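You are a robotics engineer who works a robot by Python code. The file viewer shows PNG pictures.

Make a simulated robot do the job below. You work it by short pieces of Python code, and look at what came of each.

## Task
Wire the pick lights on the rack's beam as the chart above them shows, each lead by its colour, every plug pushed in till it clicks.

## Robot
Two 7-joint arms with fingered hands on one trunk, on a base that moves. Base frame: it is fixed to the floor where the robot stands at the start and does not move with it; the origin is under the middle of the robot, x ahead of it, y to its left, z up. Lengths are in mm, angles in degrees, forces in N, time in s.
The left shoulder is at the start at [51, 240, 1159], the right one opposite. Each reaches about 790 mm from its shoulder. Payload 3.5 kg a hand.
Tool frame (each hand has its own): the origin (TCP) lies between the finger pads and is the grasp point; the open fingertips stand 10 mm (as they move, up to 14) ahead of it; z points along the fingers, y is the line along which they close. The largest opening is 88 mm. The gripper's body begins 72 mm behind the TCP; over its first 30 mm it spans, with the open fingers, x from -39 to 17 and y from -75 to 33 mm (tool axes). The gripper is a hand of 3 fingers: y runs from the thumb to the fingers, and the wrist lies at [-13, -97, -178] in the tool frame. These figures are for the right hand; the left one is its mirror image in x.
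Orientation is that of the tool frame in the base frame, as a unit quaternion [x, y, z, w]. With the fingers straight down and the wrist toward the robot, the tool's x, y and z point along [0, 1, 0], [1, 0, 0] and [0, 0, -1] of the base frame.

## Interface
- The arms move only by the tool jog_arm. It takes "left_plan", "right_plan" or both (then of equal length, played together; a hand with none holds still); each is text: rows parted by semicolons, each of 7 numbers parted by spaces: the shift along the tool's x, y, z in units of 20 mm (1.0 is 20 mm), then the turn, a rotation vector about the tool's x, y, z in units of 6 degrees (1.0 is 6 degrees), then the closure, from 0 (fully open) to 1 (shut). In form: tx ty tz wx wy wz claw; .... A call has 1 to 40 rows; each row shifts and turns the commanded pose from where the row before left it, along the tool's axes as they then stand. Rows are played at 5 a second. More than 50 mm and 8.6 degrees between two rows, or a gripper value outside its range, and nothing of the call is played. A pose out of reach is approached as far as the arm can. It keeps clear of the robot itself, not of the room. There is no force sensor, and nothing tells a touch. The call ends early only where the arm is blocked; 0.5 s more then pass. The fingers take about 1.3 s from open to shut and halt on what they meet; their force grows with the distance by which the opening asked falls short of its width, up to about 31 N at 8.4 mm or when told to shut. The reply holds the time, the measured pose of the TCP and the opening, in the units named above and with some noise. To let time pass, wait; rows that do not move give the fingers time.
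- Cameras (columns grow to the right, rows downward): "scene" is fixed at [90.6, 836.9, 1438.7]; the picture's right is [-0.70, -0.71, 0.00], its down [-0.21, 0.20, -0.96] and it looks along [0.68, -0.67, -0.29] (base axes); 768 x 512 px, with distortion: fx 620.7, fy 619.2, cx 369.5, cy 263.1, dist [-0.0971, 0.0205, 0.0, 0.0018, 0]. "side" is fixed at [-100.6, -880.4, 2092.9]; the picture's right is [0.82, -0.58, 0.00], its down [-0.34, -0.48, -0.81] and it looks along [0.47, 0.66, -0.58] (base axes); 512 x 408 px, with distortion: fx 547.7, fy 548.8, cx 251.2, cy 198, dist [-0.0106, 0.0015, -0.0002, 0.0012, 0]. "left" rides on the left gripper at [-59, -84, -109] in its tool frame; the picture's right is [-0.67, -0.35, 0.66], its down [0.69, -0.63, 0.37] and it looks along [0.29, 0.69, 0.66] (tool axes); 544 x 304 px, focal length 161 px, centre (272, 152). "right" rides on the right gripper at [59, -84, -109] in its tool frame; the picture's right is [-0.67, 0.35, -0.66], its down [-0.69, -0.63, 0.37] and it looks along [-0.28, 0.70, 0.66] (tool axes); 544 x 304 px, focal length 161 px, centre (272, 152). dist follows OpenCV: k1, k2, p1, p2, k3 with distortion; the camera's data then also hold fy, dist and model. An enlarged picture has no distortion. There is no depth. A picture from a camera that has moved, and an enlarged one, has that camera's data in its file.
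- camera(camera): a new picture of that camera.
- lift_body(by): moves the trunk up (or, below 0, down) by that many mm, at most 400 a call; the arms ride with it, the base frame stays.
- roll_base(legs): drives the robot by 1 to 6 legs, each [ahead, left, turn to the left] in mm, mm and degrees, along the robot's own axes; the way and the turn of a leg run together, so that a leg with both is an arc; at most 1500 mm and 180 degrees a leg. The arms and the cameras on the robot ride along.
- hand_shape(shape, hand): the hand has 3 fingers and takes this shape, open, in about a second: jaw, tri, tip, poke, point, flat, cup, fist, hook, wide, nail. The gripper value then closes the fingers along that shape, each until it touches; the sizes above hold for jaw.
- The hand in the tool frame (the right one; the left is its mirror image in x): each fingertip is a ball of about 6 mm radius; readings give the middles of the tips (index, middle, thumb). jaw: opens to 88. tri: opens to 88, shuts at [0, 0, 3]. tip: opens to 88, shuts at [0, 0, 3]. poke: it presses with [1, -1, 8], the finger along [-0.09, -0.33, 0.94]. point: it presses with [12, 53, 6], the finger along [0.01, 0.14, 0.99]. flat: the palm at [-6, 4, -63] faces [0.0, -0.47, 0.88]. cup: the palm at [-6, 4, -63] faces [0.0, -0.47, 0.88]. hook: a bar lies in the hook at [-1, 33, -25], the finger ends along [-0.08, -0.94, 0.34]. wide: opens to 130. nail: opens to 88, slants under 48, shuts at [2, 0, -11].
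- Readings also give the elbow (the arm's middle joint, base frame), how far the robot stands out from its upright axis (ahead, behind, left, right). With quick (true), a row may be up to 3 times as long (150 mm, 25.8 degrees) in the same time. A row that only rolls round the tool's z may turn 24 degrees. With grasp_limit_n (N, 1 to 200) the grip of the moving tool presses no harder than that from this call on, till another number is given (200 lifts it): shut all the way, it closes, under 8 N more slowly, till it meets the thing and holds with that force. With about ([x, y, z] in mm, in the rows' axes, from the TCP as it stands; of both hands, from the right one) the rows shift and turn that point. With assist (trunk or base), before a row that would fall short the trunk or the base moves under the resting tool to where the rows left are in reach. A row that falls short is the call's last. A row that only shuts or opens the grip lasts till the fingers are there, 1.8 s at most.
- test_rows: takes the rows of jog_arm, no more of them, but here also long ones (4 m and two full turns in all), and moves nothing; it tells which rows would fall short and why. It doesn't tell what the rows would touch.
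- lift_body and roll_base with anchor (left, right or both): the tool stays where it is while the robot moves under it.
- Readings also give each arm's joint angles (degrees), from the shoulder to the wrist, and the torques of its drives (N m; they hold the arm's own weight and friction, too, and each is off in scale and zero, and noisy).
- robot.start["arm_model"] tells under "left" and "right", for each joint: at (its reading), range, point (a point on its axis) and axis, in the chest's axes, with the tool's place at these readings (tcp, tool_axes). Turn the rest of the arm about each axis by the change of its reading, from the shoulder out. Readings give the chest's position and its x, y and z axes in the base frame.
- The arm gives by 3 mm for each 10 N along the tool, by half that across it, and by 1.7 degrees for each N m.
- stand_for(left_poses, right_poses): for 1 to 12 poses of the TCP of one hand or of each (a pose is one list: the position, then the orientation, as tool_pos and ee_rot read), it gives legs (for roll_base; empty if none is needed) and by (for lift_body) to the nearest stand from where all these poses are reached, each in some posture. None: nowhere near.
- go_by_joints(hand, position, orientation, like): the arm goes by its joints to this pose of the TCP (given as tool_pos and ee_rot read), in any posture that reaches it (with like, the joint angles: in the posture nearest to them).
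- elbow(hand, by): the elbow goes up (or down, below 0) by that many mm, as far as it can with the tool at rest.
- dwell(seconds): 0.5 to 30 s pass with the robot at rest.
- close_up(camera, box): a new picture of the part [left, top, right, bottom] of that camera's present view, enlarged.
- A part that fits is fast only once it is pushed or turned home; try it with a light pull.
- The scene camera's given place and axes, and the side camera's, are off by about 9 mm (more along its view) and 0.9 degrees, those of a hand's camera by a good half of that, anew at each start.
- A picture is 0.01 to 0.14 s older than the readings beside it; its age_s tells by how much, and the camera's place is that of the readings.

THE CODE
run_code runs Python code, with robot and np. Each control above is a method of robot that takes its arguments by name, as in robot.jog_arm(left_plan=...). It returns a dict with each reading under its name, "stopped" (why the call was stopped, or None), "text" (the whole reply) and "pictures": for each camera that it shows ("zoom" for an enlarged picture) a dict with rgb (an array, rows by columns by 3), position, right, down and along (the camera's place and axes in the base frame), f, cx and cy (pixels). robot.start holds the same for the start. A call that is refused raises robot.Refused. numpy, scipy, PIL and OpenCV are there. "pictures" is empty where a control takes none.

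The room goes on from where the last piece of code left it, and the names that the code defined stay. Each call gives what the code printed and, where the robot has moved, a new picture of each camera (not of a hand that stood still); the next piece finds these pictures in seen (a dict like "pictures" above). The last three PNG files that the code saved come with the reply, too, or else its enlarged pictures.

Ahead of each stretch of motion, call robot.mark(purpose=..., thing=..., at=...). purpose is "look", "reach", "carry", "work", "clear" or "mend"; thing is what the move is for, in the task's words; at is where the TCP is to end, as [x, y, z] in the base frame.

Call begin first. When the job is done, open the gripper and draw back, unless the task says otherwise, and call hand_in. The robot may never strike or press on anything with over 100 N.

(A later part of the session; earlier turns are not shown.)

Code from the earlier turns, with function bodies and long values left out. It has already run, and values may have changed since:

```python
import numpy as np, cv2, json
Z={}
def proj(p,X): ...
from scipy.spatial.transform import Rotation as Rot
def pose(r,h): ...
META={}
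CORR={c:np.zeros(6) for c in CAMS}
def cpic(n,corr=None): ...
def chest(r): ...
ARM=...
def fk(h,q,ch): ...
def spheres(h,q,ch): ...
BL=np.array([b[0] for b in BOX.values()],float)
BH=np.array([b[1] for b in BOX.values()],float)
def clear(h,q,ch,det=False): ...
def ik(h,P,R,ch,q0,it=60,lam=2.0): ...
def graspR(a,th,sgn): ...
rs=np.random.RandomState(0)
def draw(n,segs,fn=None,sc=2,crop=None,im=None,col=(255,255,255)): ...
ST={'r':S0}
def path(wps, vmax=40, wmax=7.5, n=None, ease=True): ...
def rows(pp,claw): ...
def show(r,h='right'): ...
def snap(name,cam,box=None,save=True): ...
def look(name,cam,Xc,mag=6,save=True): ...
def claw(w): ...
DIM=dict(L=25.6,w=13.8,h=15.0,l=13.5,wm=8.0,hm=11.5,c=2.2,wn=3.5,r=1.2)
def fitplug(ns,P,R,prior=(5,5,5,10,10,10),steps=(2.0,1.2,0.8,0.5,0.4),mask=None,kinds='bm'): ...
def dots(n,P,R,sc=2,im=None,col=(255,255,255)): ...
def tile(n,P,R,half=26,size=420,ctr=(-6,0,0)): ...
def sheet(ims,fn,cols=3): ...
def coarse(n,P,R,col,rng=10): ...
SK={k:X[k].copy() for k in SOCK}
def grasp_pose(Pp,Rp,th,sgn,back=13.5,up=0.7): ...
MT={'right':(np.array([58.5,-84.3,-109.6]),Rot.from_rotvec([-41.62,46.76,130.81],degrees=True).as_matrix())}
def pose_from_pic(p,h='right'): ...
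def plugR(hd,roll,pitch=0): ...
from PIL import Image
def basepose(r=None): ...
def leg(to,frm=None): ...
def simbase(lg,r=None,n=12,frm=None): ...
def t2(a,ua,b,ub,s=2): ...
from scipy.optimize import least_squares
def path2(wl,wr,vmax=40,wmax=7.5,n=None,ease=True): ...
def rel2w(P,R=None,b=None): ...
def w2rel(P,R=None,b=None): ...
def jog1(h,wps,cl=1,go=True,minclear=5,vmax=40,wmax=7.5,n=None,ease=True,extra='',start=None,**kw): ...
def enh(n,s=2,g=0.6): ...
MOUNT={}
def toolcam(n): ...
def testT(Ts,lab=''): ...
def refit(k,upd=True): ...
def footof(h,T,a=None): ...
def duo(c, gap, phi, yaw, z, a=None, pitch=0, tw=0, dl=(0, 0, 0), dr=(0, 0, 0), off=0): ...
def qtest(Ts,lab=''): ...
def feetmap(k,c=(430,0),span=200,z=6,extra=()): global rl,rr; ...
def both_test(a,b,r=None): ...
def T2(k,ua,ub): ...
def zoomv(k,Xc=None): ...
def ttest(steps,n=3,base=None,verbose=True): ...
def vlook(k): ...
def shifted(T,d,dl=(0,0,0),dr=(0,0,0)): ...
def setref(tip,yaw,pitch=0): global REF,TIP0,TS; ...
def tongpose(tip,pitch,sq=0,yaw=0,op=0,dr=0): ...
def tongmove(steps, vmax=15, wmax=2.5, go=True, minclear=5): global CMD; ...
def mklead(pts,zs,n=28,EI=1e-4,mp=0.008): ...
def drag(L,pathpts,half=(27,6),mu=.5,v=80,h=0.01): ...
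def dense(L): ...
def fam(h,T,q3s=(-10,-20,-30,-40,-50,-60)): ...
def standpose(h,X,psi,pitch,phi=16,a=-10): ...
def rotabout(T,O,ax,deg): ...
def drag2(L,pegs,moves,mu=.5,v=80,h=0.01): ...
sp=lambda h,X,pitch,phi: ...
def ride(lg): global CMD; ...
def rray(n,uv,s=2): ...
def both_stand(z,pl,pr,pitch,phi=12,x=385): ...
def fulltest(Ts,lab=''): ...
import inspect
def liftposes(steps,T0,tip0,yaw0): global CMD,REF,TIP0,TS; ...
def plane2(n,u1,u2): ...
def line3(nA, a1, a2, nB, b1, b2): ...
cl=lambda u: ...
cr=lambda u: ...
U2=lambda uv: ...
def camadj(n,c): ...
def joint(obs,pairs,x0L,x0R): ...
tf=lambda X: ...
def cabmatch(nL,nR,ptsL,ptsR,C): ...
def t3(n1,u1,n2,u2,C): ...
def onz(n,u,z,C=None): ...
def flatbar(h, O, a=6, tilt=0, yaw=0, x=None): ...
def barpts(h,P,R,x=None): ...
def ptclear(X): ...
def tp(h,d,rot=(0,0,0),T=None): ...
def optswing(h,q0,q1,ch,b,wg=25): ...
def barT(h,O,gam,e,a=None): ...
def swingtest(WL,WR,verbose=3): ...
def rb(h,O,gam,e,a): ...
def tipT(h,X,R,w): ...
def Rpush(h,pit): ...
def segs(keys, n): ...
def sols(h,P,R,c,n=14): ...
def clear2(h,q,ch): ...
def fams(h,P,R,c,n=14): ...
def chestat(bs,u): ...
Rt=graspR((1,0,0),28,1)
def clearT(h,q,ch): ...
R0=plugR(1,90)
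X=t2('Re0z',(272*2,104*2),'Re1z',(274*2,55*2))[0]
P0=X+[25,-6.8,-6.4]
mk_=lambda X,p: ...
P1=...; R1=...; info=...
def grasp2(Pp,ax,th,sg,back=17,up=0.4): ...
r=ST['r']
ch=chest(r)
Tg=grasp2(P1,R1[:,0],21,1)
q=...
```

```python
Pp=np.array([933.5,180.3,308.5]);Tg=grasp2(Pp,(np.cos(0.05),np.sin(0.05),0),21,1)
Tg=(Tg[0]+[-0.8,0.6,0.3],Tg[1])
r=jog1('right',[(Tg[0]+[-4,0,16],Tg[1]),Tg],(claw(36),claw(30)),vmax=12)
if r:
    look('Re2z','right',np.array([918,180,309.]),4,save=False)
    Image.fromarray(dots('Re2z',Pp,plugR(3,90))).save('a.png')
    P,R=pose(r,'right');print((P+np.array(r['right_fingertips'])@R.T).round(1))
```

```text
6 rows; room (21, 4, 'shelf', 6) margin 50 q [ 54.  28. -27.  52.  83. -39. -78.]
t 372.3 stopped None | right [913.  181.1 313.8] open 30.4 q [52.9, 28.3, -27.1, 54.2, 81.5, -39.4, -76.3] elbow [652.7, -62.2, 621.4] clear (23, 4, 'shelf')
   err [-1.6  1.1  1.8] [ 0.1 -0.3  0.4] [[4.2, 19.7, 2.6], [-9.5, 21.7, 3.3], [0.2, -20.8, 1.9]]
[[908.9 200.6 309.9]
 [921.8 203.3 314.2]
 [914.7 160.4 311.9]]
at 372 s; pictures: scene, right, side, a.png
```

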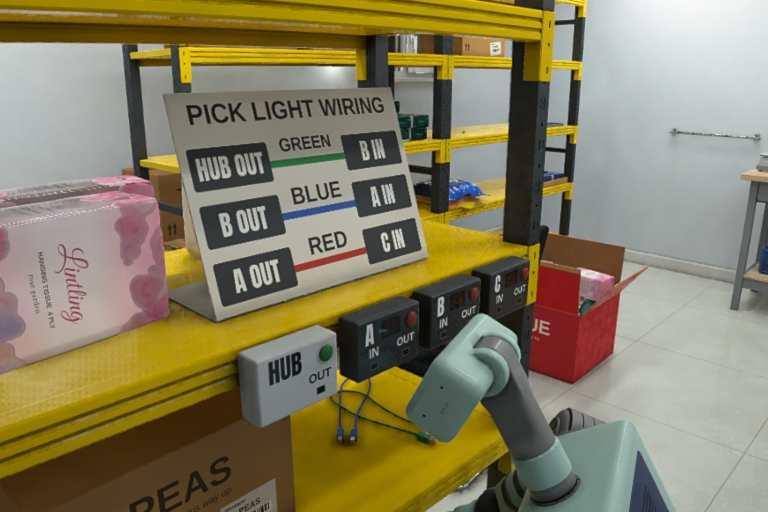

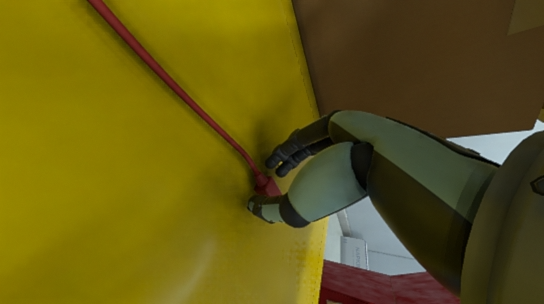

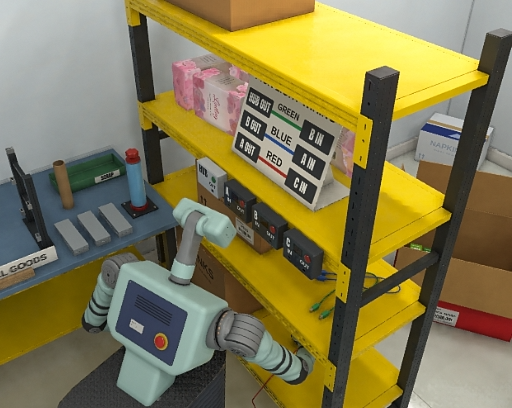

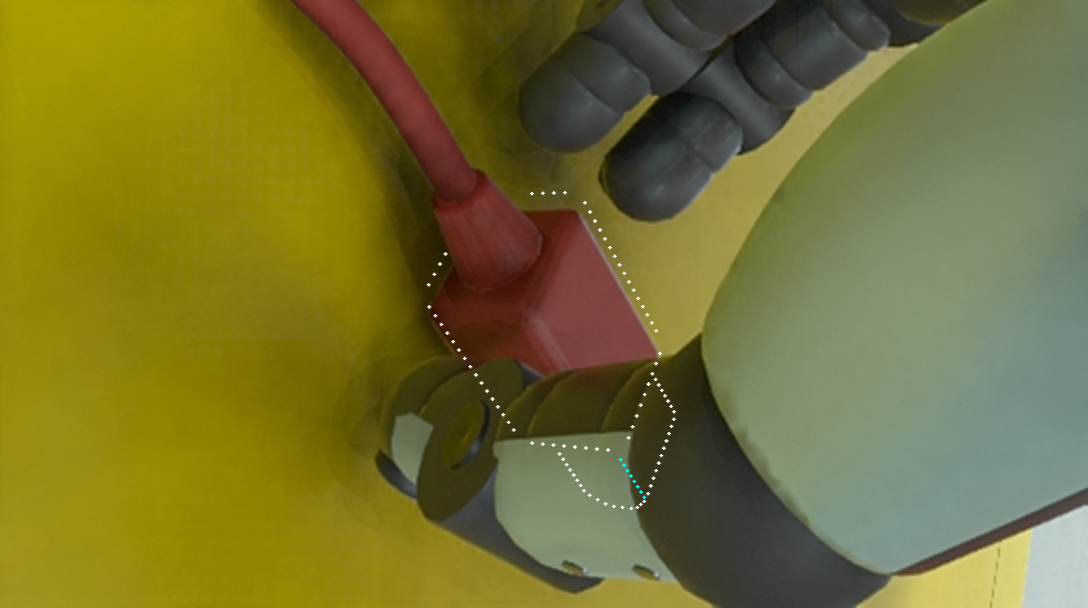

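```python
def mk2(X,p):
    u,v=proj(p,X);return v>172 or (u<275 and v<140 and u>205 and v>80 and False)
for z0 in (0,3,-3):
    d=cpic('Re2z')['along']
    P2,R2,info,Ms=fitplug(['Re2z'],Pp+np.array([1.5,-1.5,0])+z0*d,plugR(3,90),prior=(8,8,8,.5,3,.5),mask=mk2,kinds='b');print(P2,Rot.from_matrix(R2).as_euler('ZYX',degrees=True),info)
for a_,b_ in (((210*2,50*2),(455,185)),((274*2,55*2),(577,211)),((240*2,105*2),(527,315)),((197*2,104*2),(432,315))):print(t2('Re1z',a_,'Re2z',b_))
print(pose_from_pic(Z['Re2z'])[0],pose_from_pic(Z['Re1z'])[0])
Image.fromarray(dots('Re2z',P2,R2)).save('a.png')
```

```text
[937.6 182.1 305.6] [ 3.8  0.  89.8] {'Re2z': (27, 0.01)}
[939.3 183.9 304. ] [ 3.7 -0.  89.9] {'Re2z': (28, 0.01)}
[937.5 182.  305.7] [ 3.8  0.  89.8] {'Re2z': (27, 0.01)}
(array([900.5, 179.4, 306.6]), [0.2, 0.2])
(array([913.5, 189.4, 310.7]), [0.3, 0.3])
(array([917.9, 178.6, 306.5]), [0.9, 0.9])
(array([918.6, 178.2, 294.1]), [0.3, 0.3])
[913.1 181.2 311. ] [895.7 178.9 350.5]
at 372 s; pictures: a.png
```

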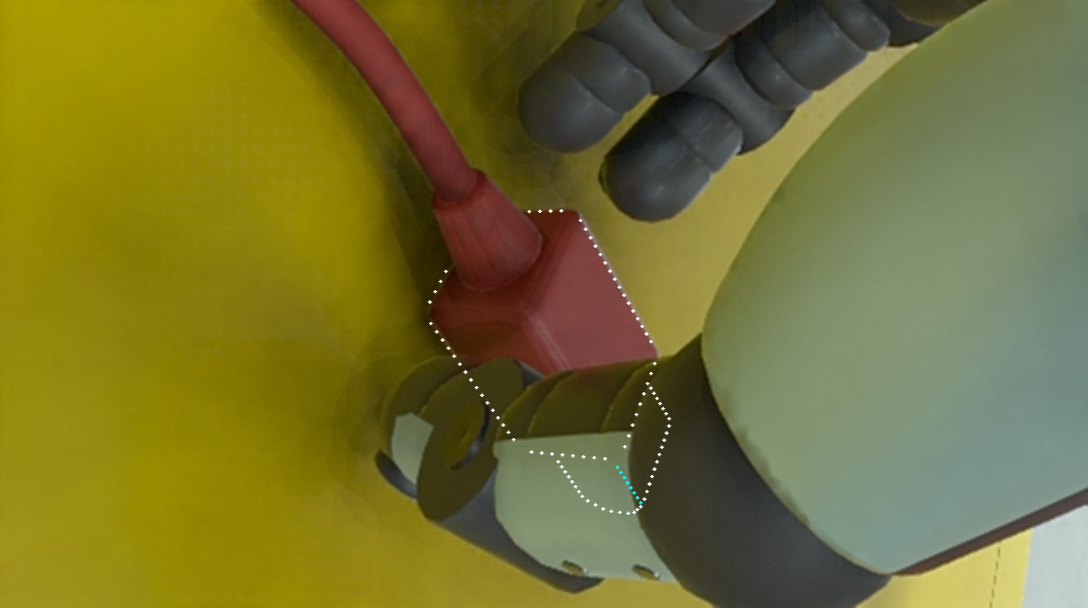

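```python
Ps=[]
for i in range(6):
    p=robot.camera(camera='right')['pictures']['right'];Ps.append(pose_from_pic(p)[0])
print(np.mean(Ps,0),np.std(Ps,0))
tc=toolcam('Re2z')
for X in ([5,21,3],[-9,21.5,3.2],[0,-21,2.5]):
    print(X,(np.array(proj(tc,np.array(X,float)))+.5)*2-.5,2*tc['f']*6/((np.array(X)-tc['position'])@tc['along']))
Pq,Rq=pose_from_pic(Z['Re2z']);print('plug in tool',Rq.T@(P2-Pq),Rq.T@(np.array([934.6,178.9,308.7])-Pq))
```

```text
[913.1 181.2 311. ] [0. 0. 0.]
[5, 21, 3] [566.4 103.9] 50.96379752720116
[-9, 21.5, 3.2] [644.9 177.9] 49.497262396396856
[0, -21, 2.5] [451.2 434.6] 62.45358400862614
plug in tool [-20.8  -0.5  13.8] [-19.1  -3.4   9.9]
at 372 s; pictures: none, as the robot has not moved
```

```python
robot.mark(purpose='reach',thing='red lead\'s plug on the bottom shelf',at=[918,180,310])
P,R=Tg;T1=(P+[4.7,-1,-1.2],R)
r=robot.jog_arm(right_plan=rows(path([Tg,T1],n=2,ease=False),claw(24))+'; 0 0 0 0 0 0 1',grasp_limit_n=14);show(r,'right');print(r['right_fingertips'])
robot.mark(purpose='carry',thing='red lead, plug for A OUT',at=[632,223.6,1066.2])
T2_=(T1[0]+[-8,0,22],R)
r=robot.jog_arm(right_plan=rows(path([T1,T2_],n=4),1));show(r,'right');print(r['right_fingertips']);CR=T2_
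look('Re3z','right',pose(r,'right')[0],4,save=False)
Image.fromarray(enh('Re3z',g=0.7)).save('a.png')
```

```text
t 374.2 stopped None | right [918.8 180.6 312.6] open 11.8 q [53.9, 27.9, -26.6, 52.0, 83.3, -39.8, -78.5] elbow [658.9, -57.0, 622.3] clear (20, 4, 'shelf')
[[5.1, 11.8, 4.2], [-9.5, 11.4, 3.4], [0.3, -11.4, 1.4]]
t 375.4 stopped None | right [910.2 181.1 332.4] open 9.9 q [51.1, 31.2, -27.9, 62.1, 77.5, -41.5, -67.6] elbow [652.6, -82.6, 622.2] clear (24, 4, 'shelf')
[[5.2, 10.6, 3.9], [-9.3, 12.7, 3.4], [-0.5, -12.5, 3.2]]
at 375 s; pictures: scene, right, side, a.png
```

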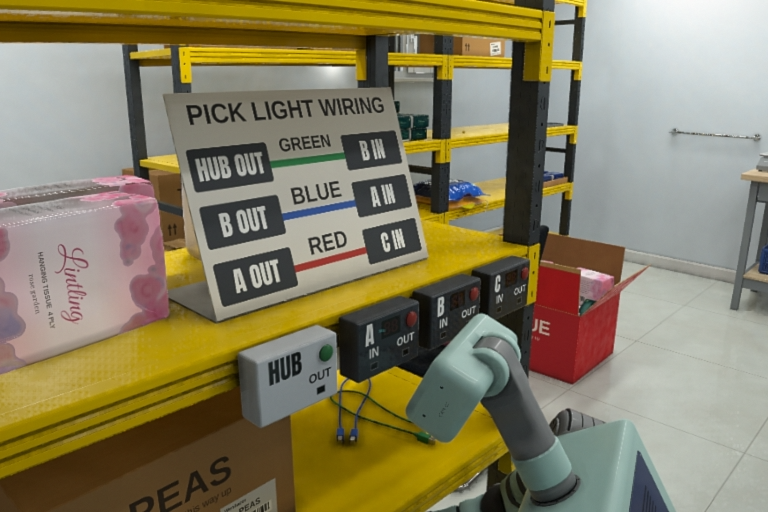

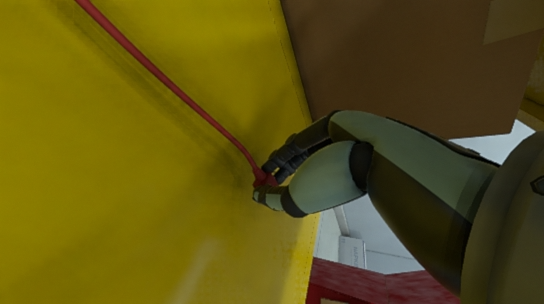

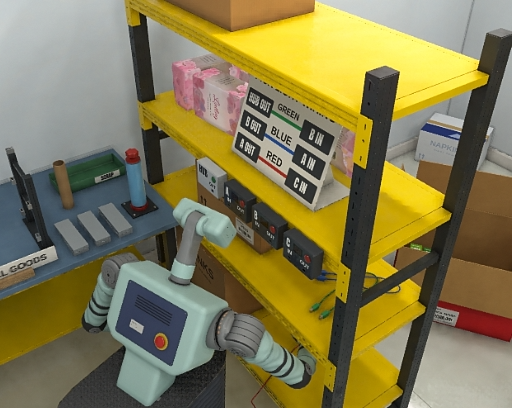

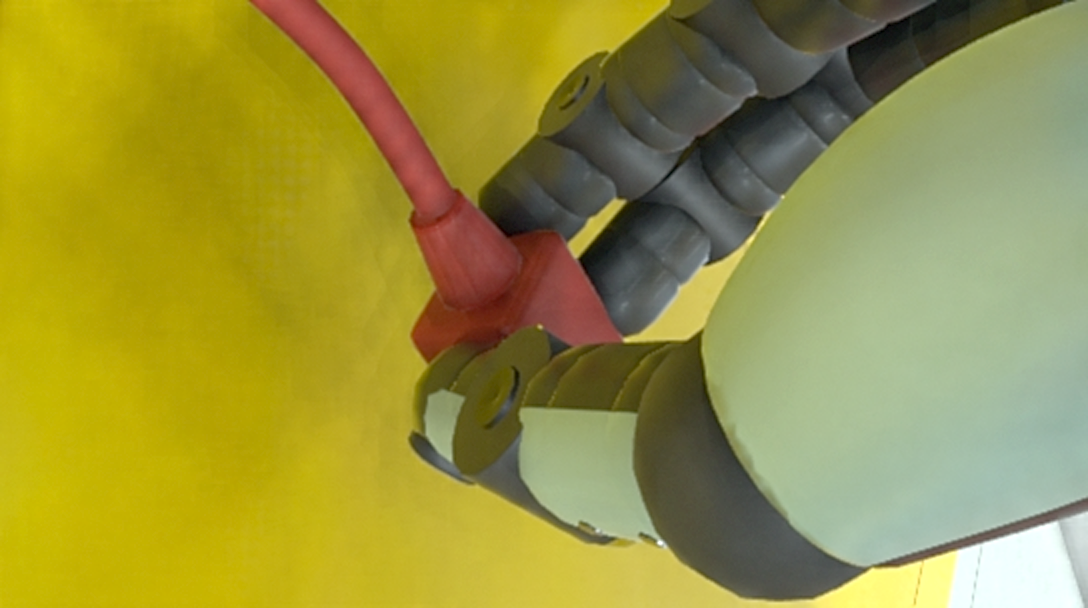

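```python
def toolpose(n):
    h=META[n]['cam']
    if h in MT:return pose_from_pic(Z[n],h)
    p=Z[n];Rc=np.stack([p['right'],p['down'],p['along']],1);U,_,Vt=np.linalg.svd(Rc);R=U@Vt@MOUNT[h][1].T;return p['position']-R@np.array([-59.,-84,-109]),R
mk3=lambda X,p:(lambda u,v:v>168 or (u>222 and v>150 and u<300))(*proj(p,X))
def inhand(n,IH0,mask,prior=(3,3,3,8,8,8),**kw):
    Pq,Rq=toolpose(n);P,R,info,_=fitplug([n],Pq+Rq@IH0[0],Rq@IH0[1],prior=prior,mask=mask,**kw)
    o=(Rq.T@(P-Pq),Rq.T@R);print(n,'in tool',o[0],'axis',o[1][:,0].round(3),'wide',o[1][:,2].round(3),'world ypr',Rot.from_matrix(R).as_euler('ZYX',degrees=True),info);return o,(P,R)
Pq,Rq=toolpose('Re3z');IH0=(np.array([-16,0,10.]),Rq.T@plugR(3,90))
IHr,W1=inhand('Re3z',IH0,mk3,kinds='b')
r=robot.dwell(seconds=3.0);show(r,'right');print(r['right_fingertips'])
look('Re4z','right',pose(r,'right')[0],4,save=False)
IHr2,W2=inhand('Re4z',IHr,mk3,kinds='b')
Image.fromarray(np.hstack([dots('Re3z',*W1)[100:500,300:750],dots('Re4z',*W2)[100:500,300:750]])).save('a.png')
```

```text
Re3z in tool [-17.9  -1.    9.6] axis [-1.  -0.1  0.3] wide [ 0.  -1.  -0.1] world ypr [-0.7 -6.1 86.1] {'Re3z': (19, 0.07)}
t 378.4 stopped None | right [910.3 181.1 332.2] open 9.9 q [51.1, 31.2, -27.8, 62.0, 77.6, -41.5, -67.7] elbow [650.7, -81.5, 619.5] clear (24, 4, 'shelf')
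[[5.2, 10.6, 3.9], [-9.3, 12.7, 3.4], [-0.5, -12.5, 3.2]]
Re4z in tool [-18.2  -1.2   9.5] axis [-1.  -0.1  0.2] wide [ 0.1 -1.  -0.1] world ypr [-2.3 -7.4 85.7] {'Re4z': (19, 0.04)}
at 378 s; pictures: scene, side, a.png
```

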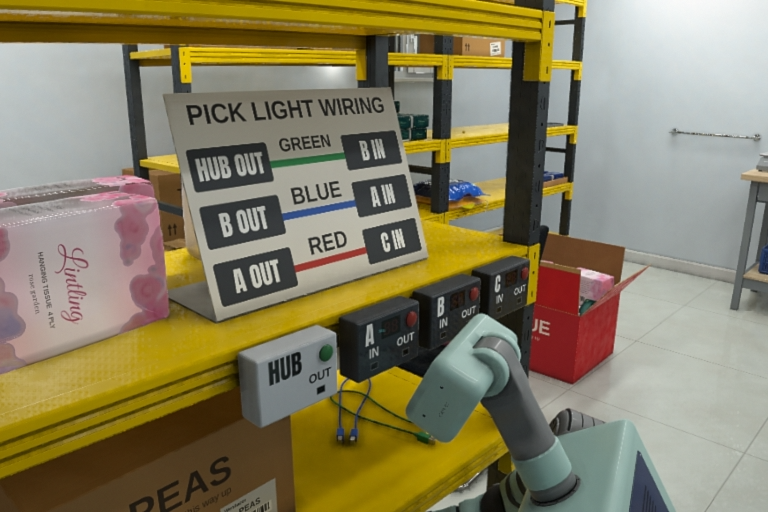

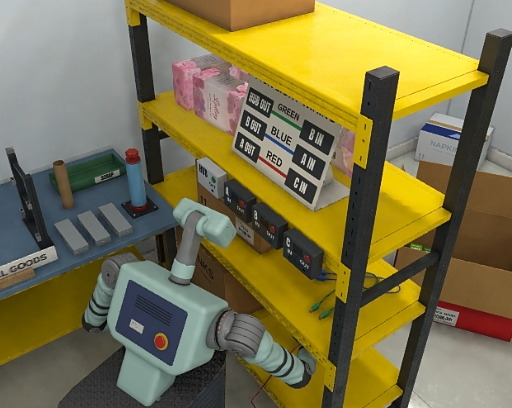

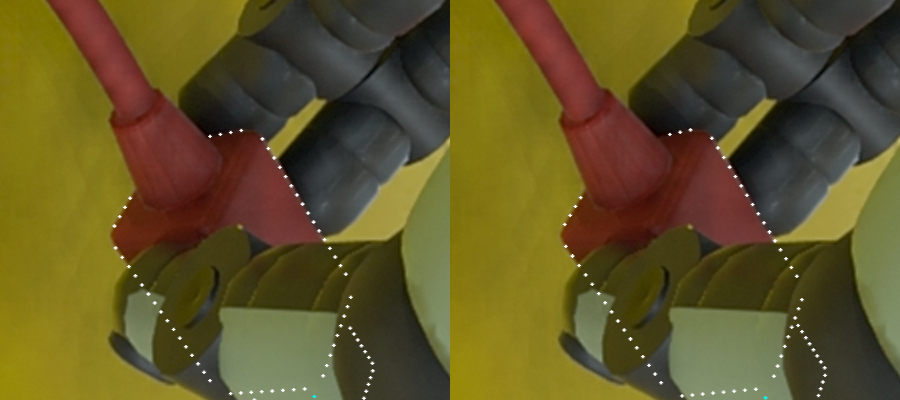

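```python
BI=np.array([115,140,15.])
Pend,Rend=rel2w(*w2rel(np.array([605,205,452.]),graspR((1,0,0),21,1),b=BI));print(Pend,Rend.round(2))
r=jog1('right',[(np.array([850,190,400.]),CR[1]),(Pend,Rend)],1,vmax=22,start=CR)
if r:
    CR=(Pend,Rend);look('Re5z','right',pose(r,'right')[0],4,save=False);IHr3,W3=inhand('Re5z',IHr,mk3,kinds='b');Image.fromarray(dots('Re5z',*W3)).save('a.png')
    lg=leg(BI);print(lg);simbase(lg)
```

```text
[725.3 235.1 452. ] [[-0.9 -0.1  0.4]
 [-0.1  1.   0. ]
 [-0.4  0.  -0.9]]
13 rows; room (14, 5, 'post', 4) margin 27 q [ 32.  29. -31. 117.  44. -70. -15.]
t 381.9 stopped None | right [723.3 235.4 452.4] open 10.1 q [31.9, 29.8, -31.7, 117.8, 43.4, -70.0, -14.1] elbow [557.4, -127.8, 592.6] clear (24, 12, 'shelf')
   err [-2.   0.3  0.4] [ 0.2 -0.2  0.1] [[4.6, 11.7, 3.6], [-9.9, 11.8, 2.6], [-0.5, -12.5, 3.2]]
Re5z in tool [-18.1  -1.5   9.2] axis [-1.  -0.1  0.2] wide [ 0.1 -1.  -0.1] world ypr [-1.3 -7.1 86.4] {'Re5z': (20, 0.05)}
[-119.1, 43.6, -4.3]
end [115. 140.] 15.0 {'left': (57, 4, 'bench'), 'right': (24, 12, 'shelf')}
at 382 s; pictures: scene, right, side, a.png
```

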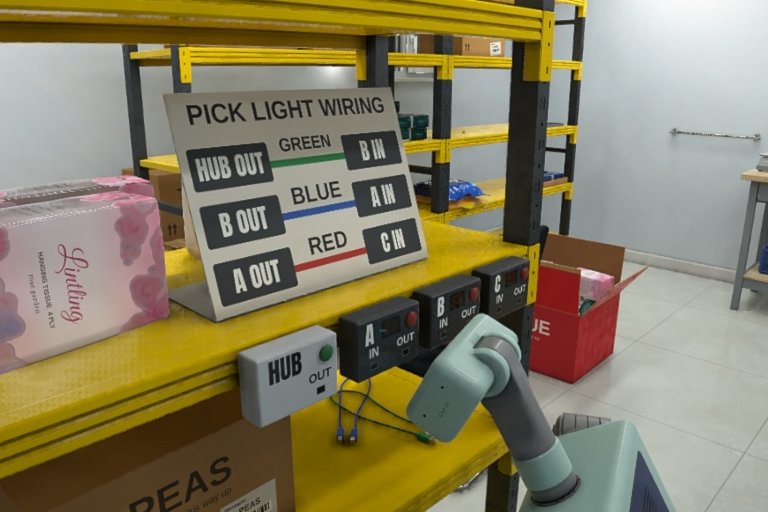

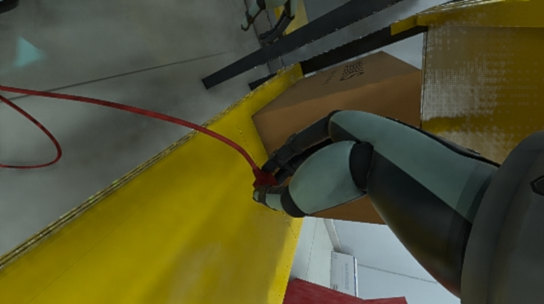

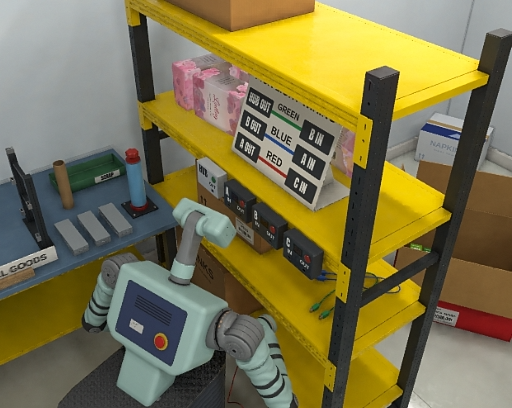

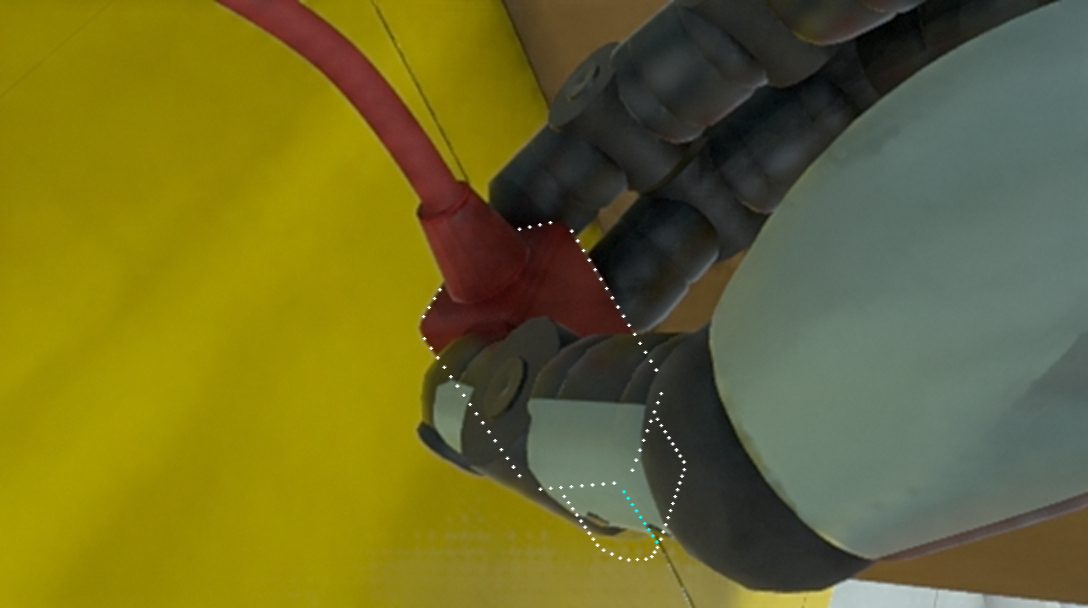

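```python
snap('Re5w','right',save=False);print([w2rel(onz('Re5w',(2*u,2*v),3)) for u,v in ((60,155),(0,165),(30,120))])
r=robot.roll_base(legs=[lg]);show(r,'left');show(r,'right');print(basepose())
r=robot.lift_body(by=400);show(r,'left');show(r,'right');print(r['trunk travel left (down, up)'],r['right_fingertips'],w2rel(chest(r)[0]),r['chest axes'])
look('Re6z','right',pose(r,'right')[0],4,save=False);IHr4,W4=inhand('Re6z',IHr3,mk3,kinds='b');Image.fromarray(dots('Re6z',*W4)).save('a.png')
```

```text
[array([402.3, -43.4,   3. ]), array([362. , -91.6,   3. ]), array([337.8,  -9.6,   3. ])]
t 383.7 stopped None | left [481.5 477.9 364.4] open 43.5 q [12.4, 28.9, -30.0, 111.6, 129.5, 78.2, -101.5] elbow [116.3, 528.1, 601.4] clear (55, 4, 'bench')
t 383.7 stopped None | right [602.4 206.1 452.9] open 10.1 q [32.1, 29.7, -31.7, 117.9, 43.5, -70.7, -13.7] elbow [415.7, -141.3, 589.8] clear (110, 12, 'shelf')
[111.4 146.1  15.6]
t 389.2 stopped None | left [483.5 477.9 763.3] open 43.5 q [12.9, 21.6, -41.0, 72.6, 143.8, 62.3, -91.1] elbow [126.9, 488.2, 1051.1] clear (89, 19, 'bench')
t 389.2 stopped None | right [603.8 206.7 851.7] open 10.1 q [35.6, 27.2, -56.9, 74.7, 58.1, -39.4, -26.3] elbow [405.9, -123.5, 1113.5] clear (48, 12, 'lights')
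[-403.0, 51.0] [[5.5, 11.1, 3.3], [-8.9, 10.4, 2.2], [-0.5, -12.5, 3.2]] [ -23.9   -0.7 1326.7] [[0.964, 0.2657, -0.0106], [-0.2657, 0.964, -0.0001], [0.0102, 0.0029, 0.9999]]
Re6z in tool [-18.3  -1.2   7.9] axis [-1.  -0.1  0.2] wide [ 0.  -1.  -0.1] world ypr [-2.8 -9.8 85.4] {'Re6z': (19, 0.05)}
at 389 s; pictures: scene, right, left, side, a.png
```

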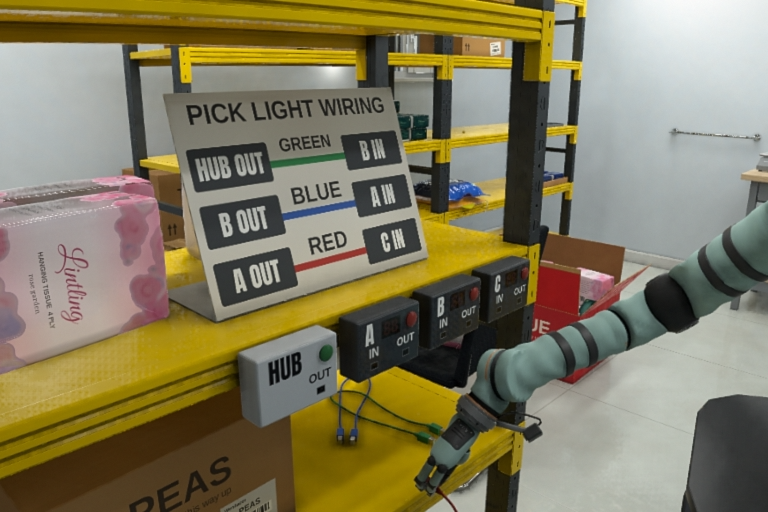

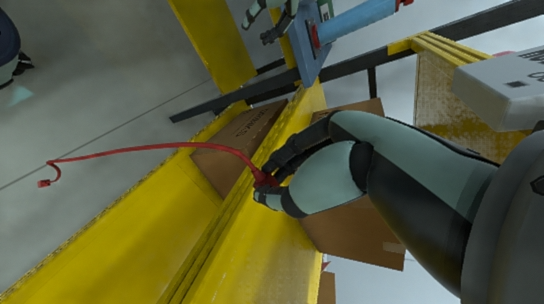

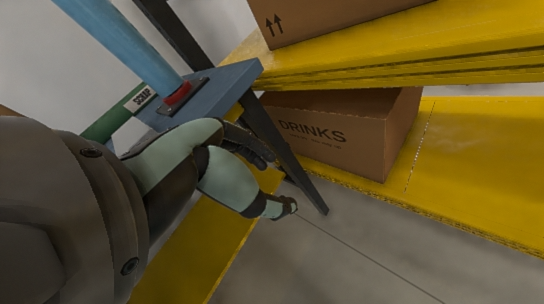

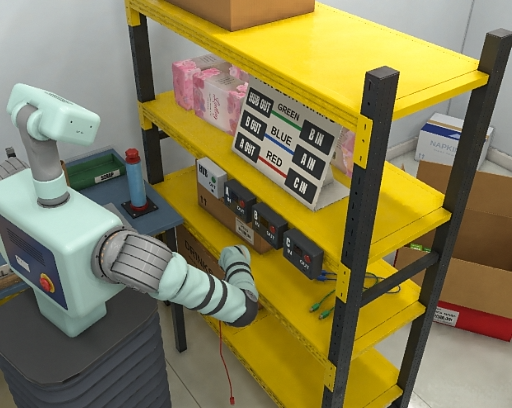

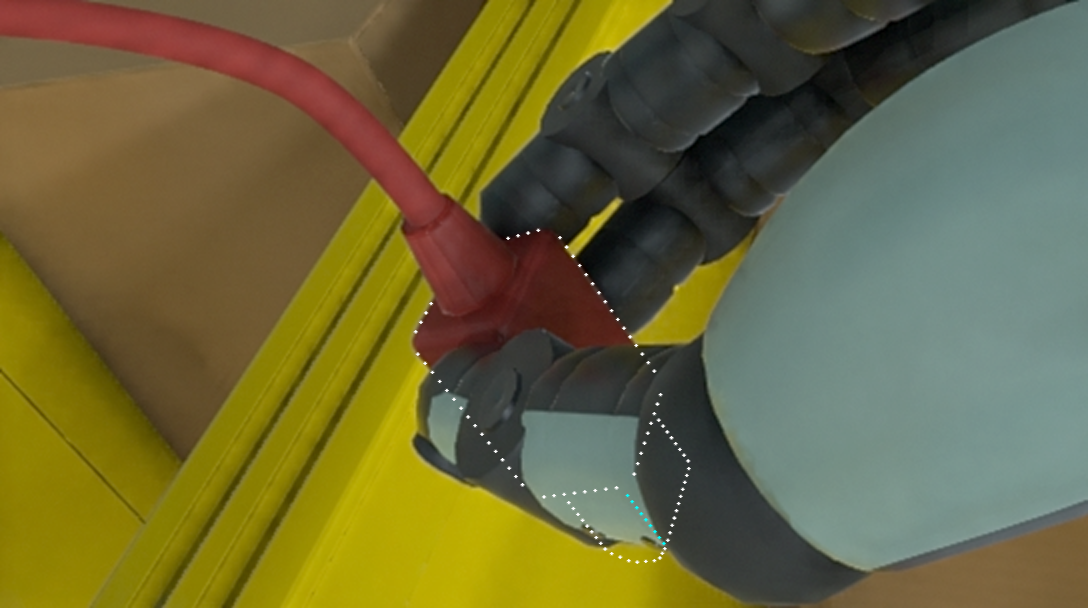

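```python
look('Se6z','scene',W4[0],6,save=False)
print(CORR)
sheet([tile('Se6z',*W4,half=34,size=700)],'a.png')
Image.fromarray(enh('Se6z',g=0.7)).save('b.png')
```

```text
{'scene': array([-3.7, -9.3,  9.2,  0.3, -0.2,  0.3]), 'side': array([-0.9,  3.1,  4. ,  0.1,  0.3,  0. ]), 'left': array([ 1.6,  0.6, -5.2, -0.1, -0.2,  0. ]), 'right': array([ 0.3,  0.6, 11.1, -0.2, -0.1,  0.4])}
at 393 s; pictures: a.png, b.png
```

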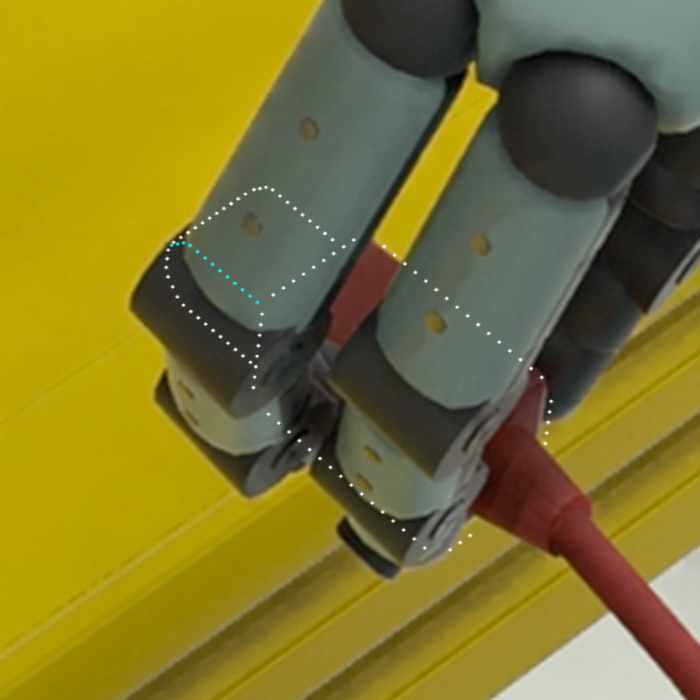

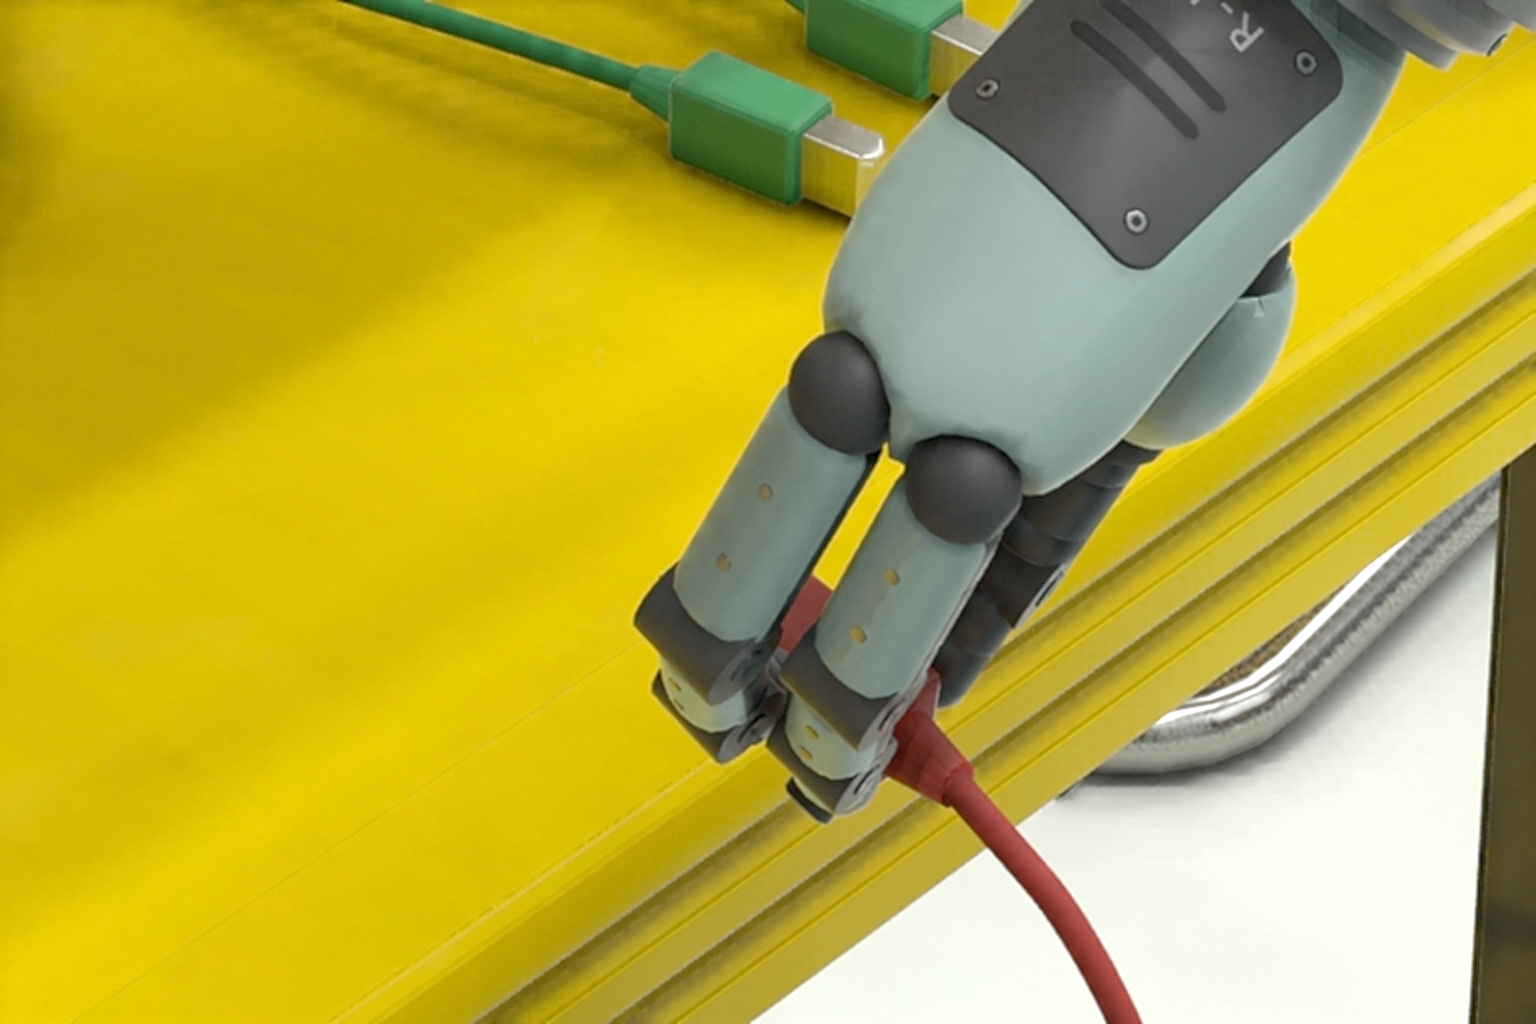

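```python
from scipy.optimize import minimize
CAMT={'left':(np.array([-59.,-84,-109]),MOUNT['left'][1]),'right':(np.array([59.,-84,-109]),MOUNT['right'][1])}
def camof(h,P,R): return P+R@CAMT[h][0],R@CAMT[h][1]
def pixof(h,P,R,X):
    c,Rc=camof(h,P,R);v=Rc.T@(X-c);return np.array([272+161*v[0]/max(v[2],1),152+161*v[1]/max(v[2],1)]),v[2]
def hhdist(qL,qR,ch):
    C1,r1=spheres('left',qL,ch);C2,r2=spheres('right',qR,ch);return (np.linalg.norm(C1[:,None]-C2[None],axis=2)-r1[:,None]-r2[None]).min()
def handpts(h,q,ch,w=30):
    C,r_=spheres(h,q,ch);P,R=fk(h,q,ch)[:2];return np.vstack([C,P+np.array([[0,w,0],[0,-w,0],[0,35,-25]])@R.T]),np.r_[r_,14,12,18]
def observer(h,X,off,qo,ch,q0,cables=(),n=8):
    o='right' if h=='left' else 'left';rng=ARM[h]['rng'];Co,ro=handpts(o,qo,ch,12);out=[]
    def f(q):
        P,R,pts,_=fk(h,q,ch);c,Rc=camof(h,P,R);(u,v),z=pixof(h,P,R,X);u=u if h=='left' else 544-u
        C,r_=handpts(h,q,ch);D=np.maximum(BL[None]-C[:,None],C[:,None]-BH[None]);d=(np.linalg.norm(np.maximum(D,0),axis=2)+np.minimum(D.max(2),0)-r_[:,None]).min(1)
        hh=(np.linalg.norm(C[:,None]-Co[None],axis=2)-r_[:,None]-ro[None]).min(1)
        e=list((c-X-off)/[25,15,25])+[max(0,350-u)/8,max(0,u-480)/8,max(0,45-v)/8,max(0,v-255)/8,max(0,60-z)/5]+list(np.maximum(0,35-d)/4)+list(np.maximum(0,40-hh)/4)+list((q-q0)/70)+list(np.maximum(0,22-np.minimum(q-rng[:,0],rng[:,1]-q))/5)+[max(0,15-q[1])/4,max(0,25-abs(q[5]))/6]
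        for cb in cables:e+=list(np.maximum(0,30-(np.linalg.norm(C[:,None]-cb[None],axis=2).min(1)-r_))/5)
        return np.array(e)
    for i in range(n):
        s=least_squares(f,q0+(rs.normal(size=7)*[20,10,20,20,50,40,60] if i else 0),max_nfev=60);out.append((s.cost,s.x))
    out.sort(key=lambda t:t[0])
    for c_,q in out[:4]:
        P,R=fk(h,q,ch)[:2];print(round(c_,1),q.round(),'cam',(camof(h,P,R)[0]-X).round(),'px',pixof(h,P,R,X)[0].round(),'tcp',P.round(),'z',R[:,2].round(2),clear(h,q,ch,True))
    return [q for _,q in out]
r=ST['r'];ch=chest(r);qR=np.array(r['right_joint angles']);qL=np.array(r['left_joint angles'])
def tool_ins(sock,gap,IH,pitch=0,yaw=0,d=(0,0,0)):
    # keeps the plug's present way up; gap: nose to panel
    R0=pose(ST['r'],IH[2])[1]@IH[1];s=np.sign(R0[2,1]) if len(IH)<4 else IH[3]
    Rp=plugR(0.24+yaw,90*s,pitch);Pp=SK[sock]+np.array(d,float)-plugR(0.24,0)[:,0]*gap-Rp[:,0]*DIM['l'];R=Rp@IH[1].T;return Pp-R@IH[0],R
print(SK.keys());IH=(IHr4[0],IHr4[1],'right')
Tpre=tool_ins('Aout',22,IH,pitch=3);print(Tpre[0],Tpre[1].round(2))
q=qR
for T in path([pose(r,'right'),Tpre],n=8):q,ok=ik('right',*T,ch,q)
print(ok,q.round(),clear('right',q,ch,True));qRpre=q
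cab=np.array([[550,224,z] for z in range(450,1050,30)],float)
QO=observer('left',SK['Aout']-[8,0,0],np.array([-95,55,-95.]),qRpre,ch,qL,[cab])
```

```text
dict_keys(['hub', 'Ain', 'Aout', 'Bin', 'Bout', 'Cin', 'Cout'])
[ 595.2  223.1 1068.5] [[-1.  -0.1  0.2]
 [-0.   1.   0.1]
 [-0.3  0.1 -1. ]]
True [ 51.  41. -50. 100.  85. -64.  -8.] (37, 14, 'lights')
1.6 [ 33.  16. -64.  65.  39.  99. -97.] cam [-111.   55.  -93.] px [394.  45.] tcp [ 595.  346. 1091.] z [0.9 0.4 0.2] (80, 20, 'lights')
1.6 [ 34.  18. -67.  70.  47.  97. -99.] cam [-117.   55.  -91.] px [386.  44.] tcp [ 597.  347. 1087.] z [0.9 0.4 0.2] (81, 20, 'lights')
3.2 [ 30.  14. -48.  66.  97.  26. -21.] cam [-116.   56.  -47.] px [429.  43.] tcp [661. 303. 960.] z [ 0.7 -0.6 -0.4] (35, 19, 'lights')
3.3 [ 48.  21. -94.  68.  70. 125. -78.] cam [-138.   53.  -83.] px [486.  44.] tcp [ 598.  377. 1043.] z [ 1.   0.2 -0. ] (83, 19, 'lights')
at 393 s; pictures: none, as the robot has not moved
```

```python
qo=QO[0];dL=pose(r,'left')[0]-fk('left',qL,ch)[0]
wl=[fk('left',qL+(qo-qL)*t,ch)[:2] for t in (0.25,0.5,0.75,1)];print([w[0].round() for w in wl],[round(clearT('left',qL+(qo-qL)*t,ch)) for t in np.linspace(0,1,9)])
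wr=[(np.array([588,215,980.]),Tpre[1]),Tpre]
a,b=path2([pose(r,'left')]+wl,[pose(r,'right')]+wr,28,7);w,hh=both_test(a,b)
L,R_=rows(a,claw(30)),rows(b,1);t=robot.test_rows(left_plan=L,right_plan=R_)['text'];print(t[:200])
if w>20 and hh>20 and 'fall short' not in t:
    robot.mark(purpose='carry',thing='red lead, plug for A OUT',at=[float(v) for v in Tpre[0]])
    r=robot.jog_arm(left_plan=L,right_plan=R_);show(r,'left');show(r,'right');CR=Tpre;CL=wl[-1];print(pose(r,'right')[0]-Tpre[0],r['right_fingertips'])
    look('Lf1','left',SK['Aout']-[22,0,0],3,save=False);look('Sf1','scene',SK['Aout']-[22,0,0],6,save=False);look('Rf1','right',pose(r,'right')[0],4,save=False)
    Image.fromarray(enh('Lf1',g=0.6)).save('a.png');Image.fromarray(enh('Sf1',s=1.5,g=0.6)).save('b.png');Image.fromarray(enh('Rf1',g=0.6)).save('c.png')
```

```text
[array([530., 493., 822.]), array([577., 479., 908.]), array([ 604.,  427., 1006.]), array([ 595.,  346., 1091.])] [87, 79, 88, 123, 105, 49, 18, 26, 34]
18 rows; room (28, 14, 'lights', 'R', 13) hand-hand 51 margin 20 qL [ 33.  15. -63.  65.  38.  98. -96.] qR [ 51.  42. -51. 100.  85. -63.  -8.]
every row is in reach
left fingertips at the last pose, as now bent (base frame): [[598.0, 334.0, 1117.0], [592.0, 346.0, 1121.0], [602.0, 355.0, 1065.0]]
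right fingertips at the last pose, as now ben
t 398.1 stopped None | left [ 595.9  345.1 1093. ] open 30.9 q [31.6, 15.4, -61.8, 66.6, 37.7, 96.6, -95.4] elbow [222.2, 467.3, 1084.3] clear (81, 20, 'lights')
t 398.1 stopped None | right [ 595.1  221.8 1070.9] open 10.6 q [51.8, 42.1, -51.7, 100.6, 84.7, -62.8, -6.6] elbow [469.2, -158.0, 1215.4] clear (40, 14, 'lights')
[-0.1 -1.3  2.4] [[3.8, 11.9, 3.6], [-8.9, 10.4, 2.2], [-0.5, -12.5, 3.2]]
at 398 s; pictures: scene, right, left, side, a.png, b.png, c.png
```

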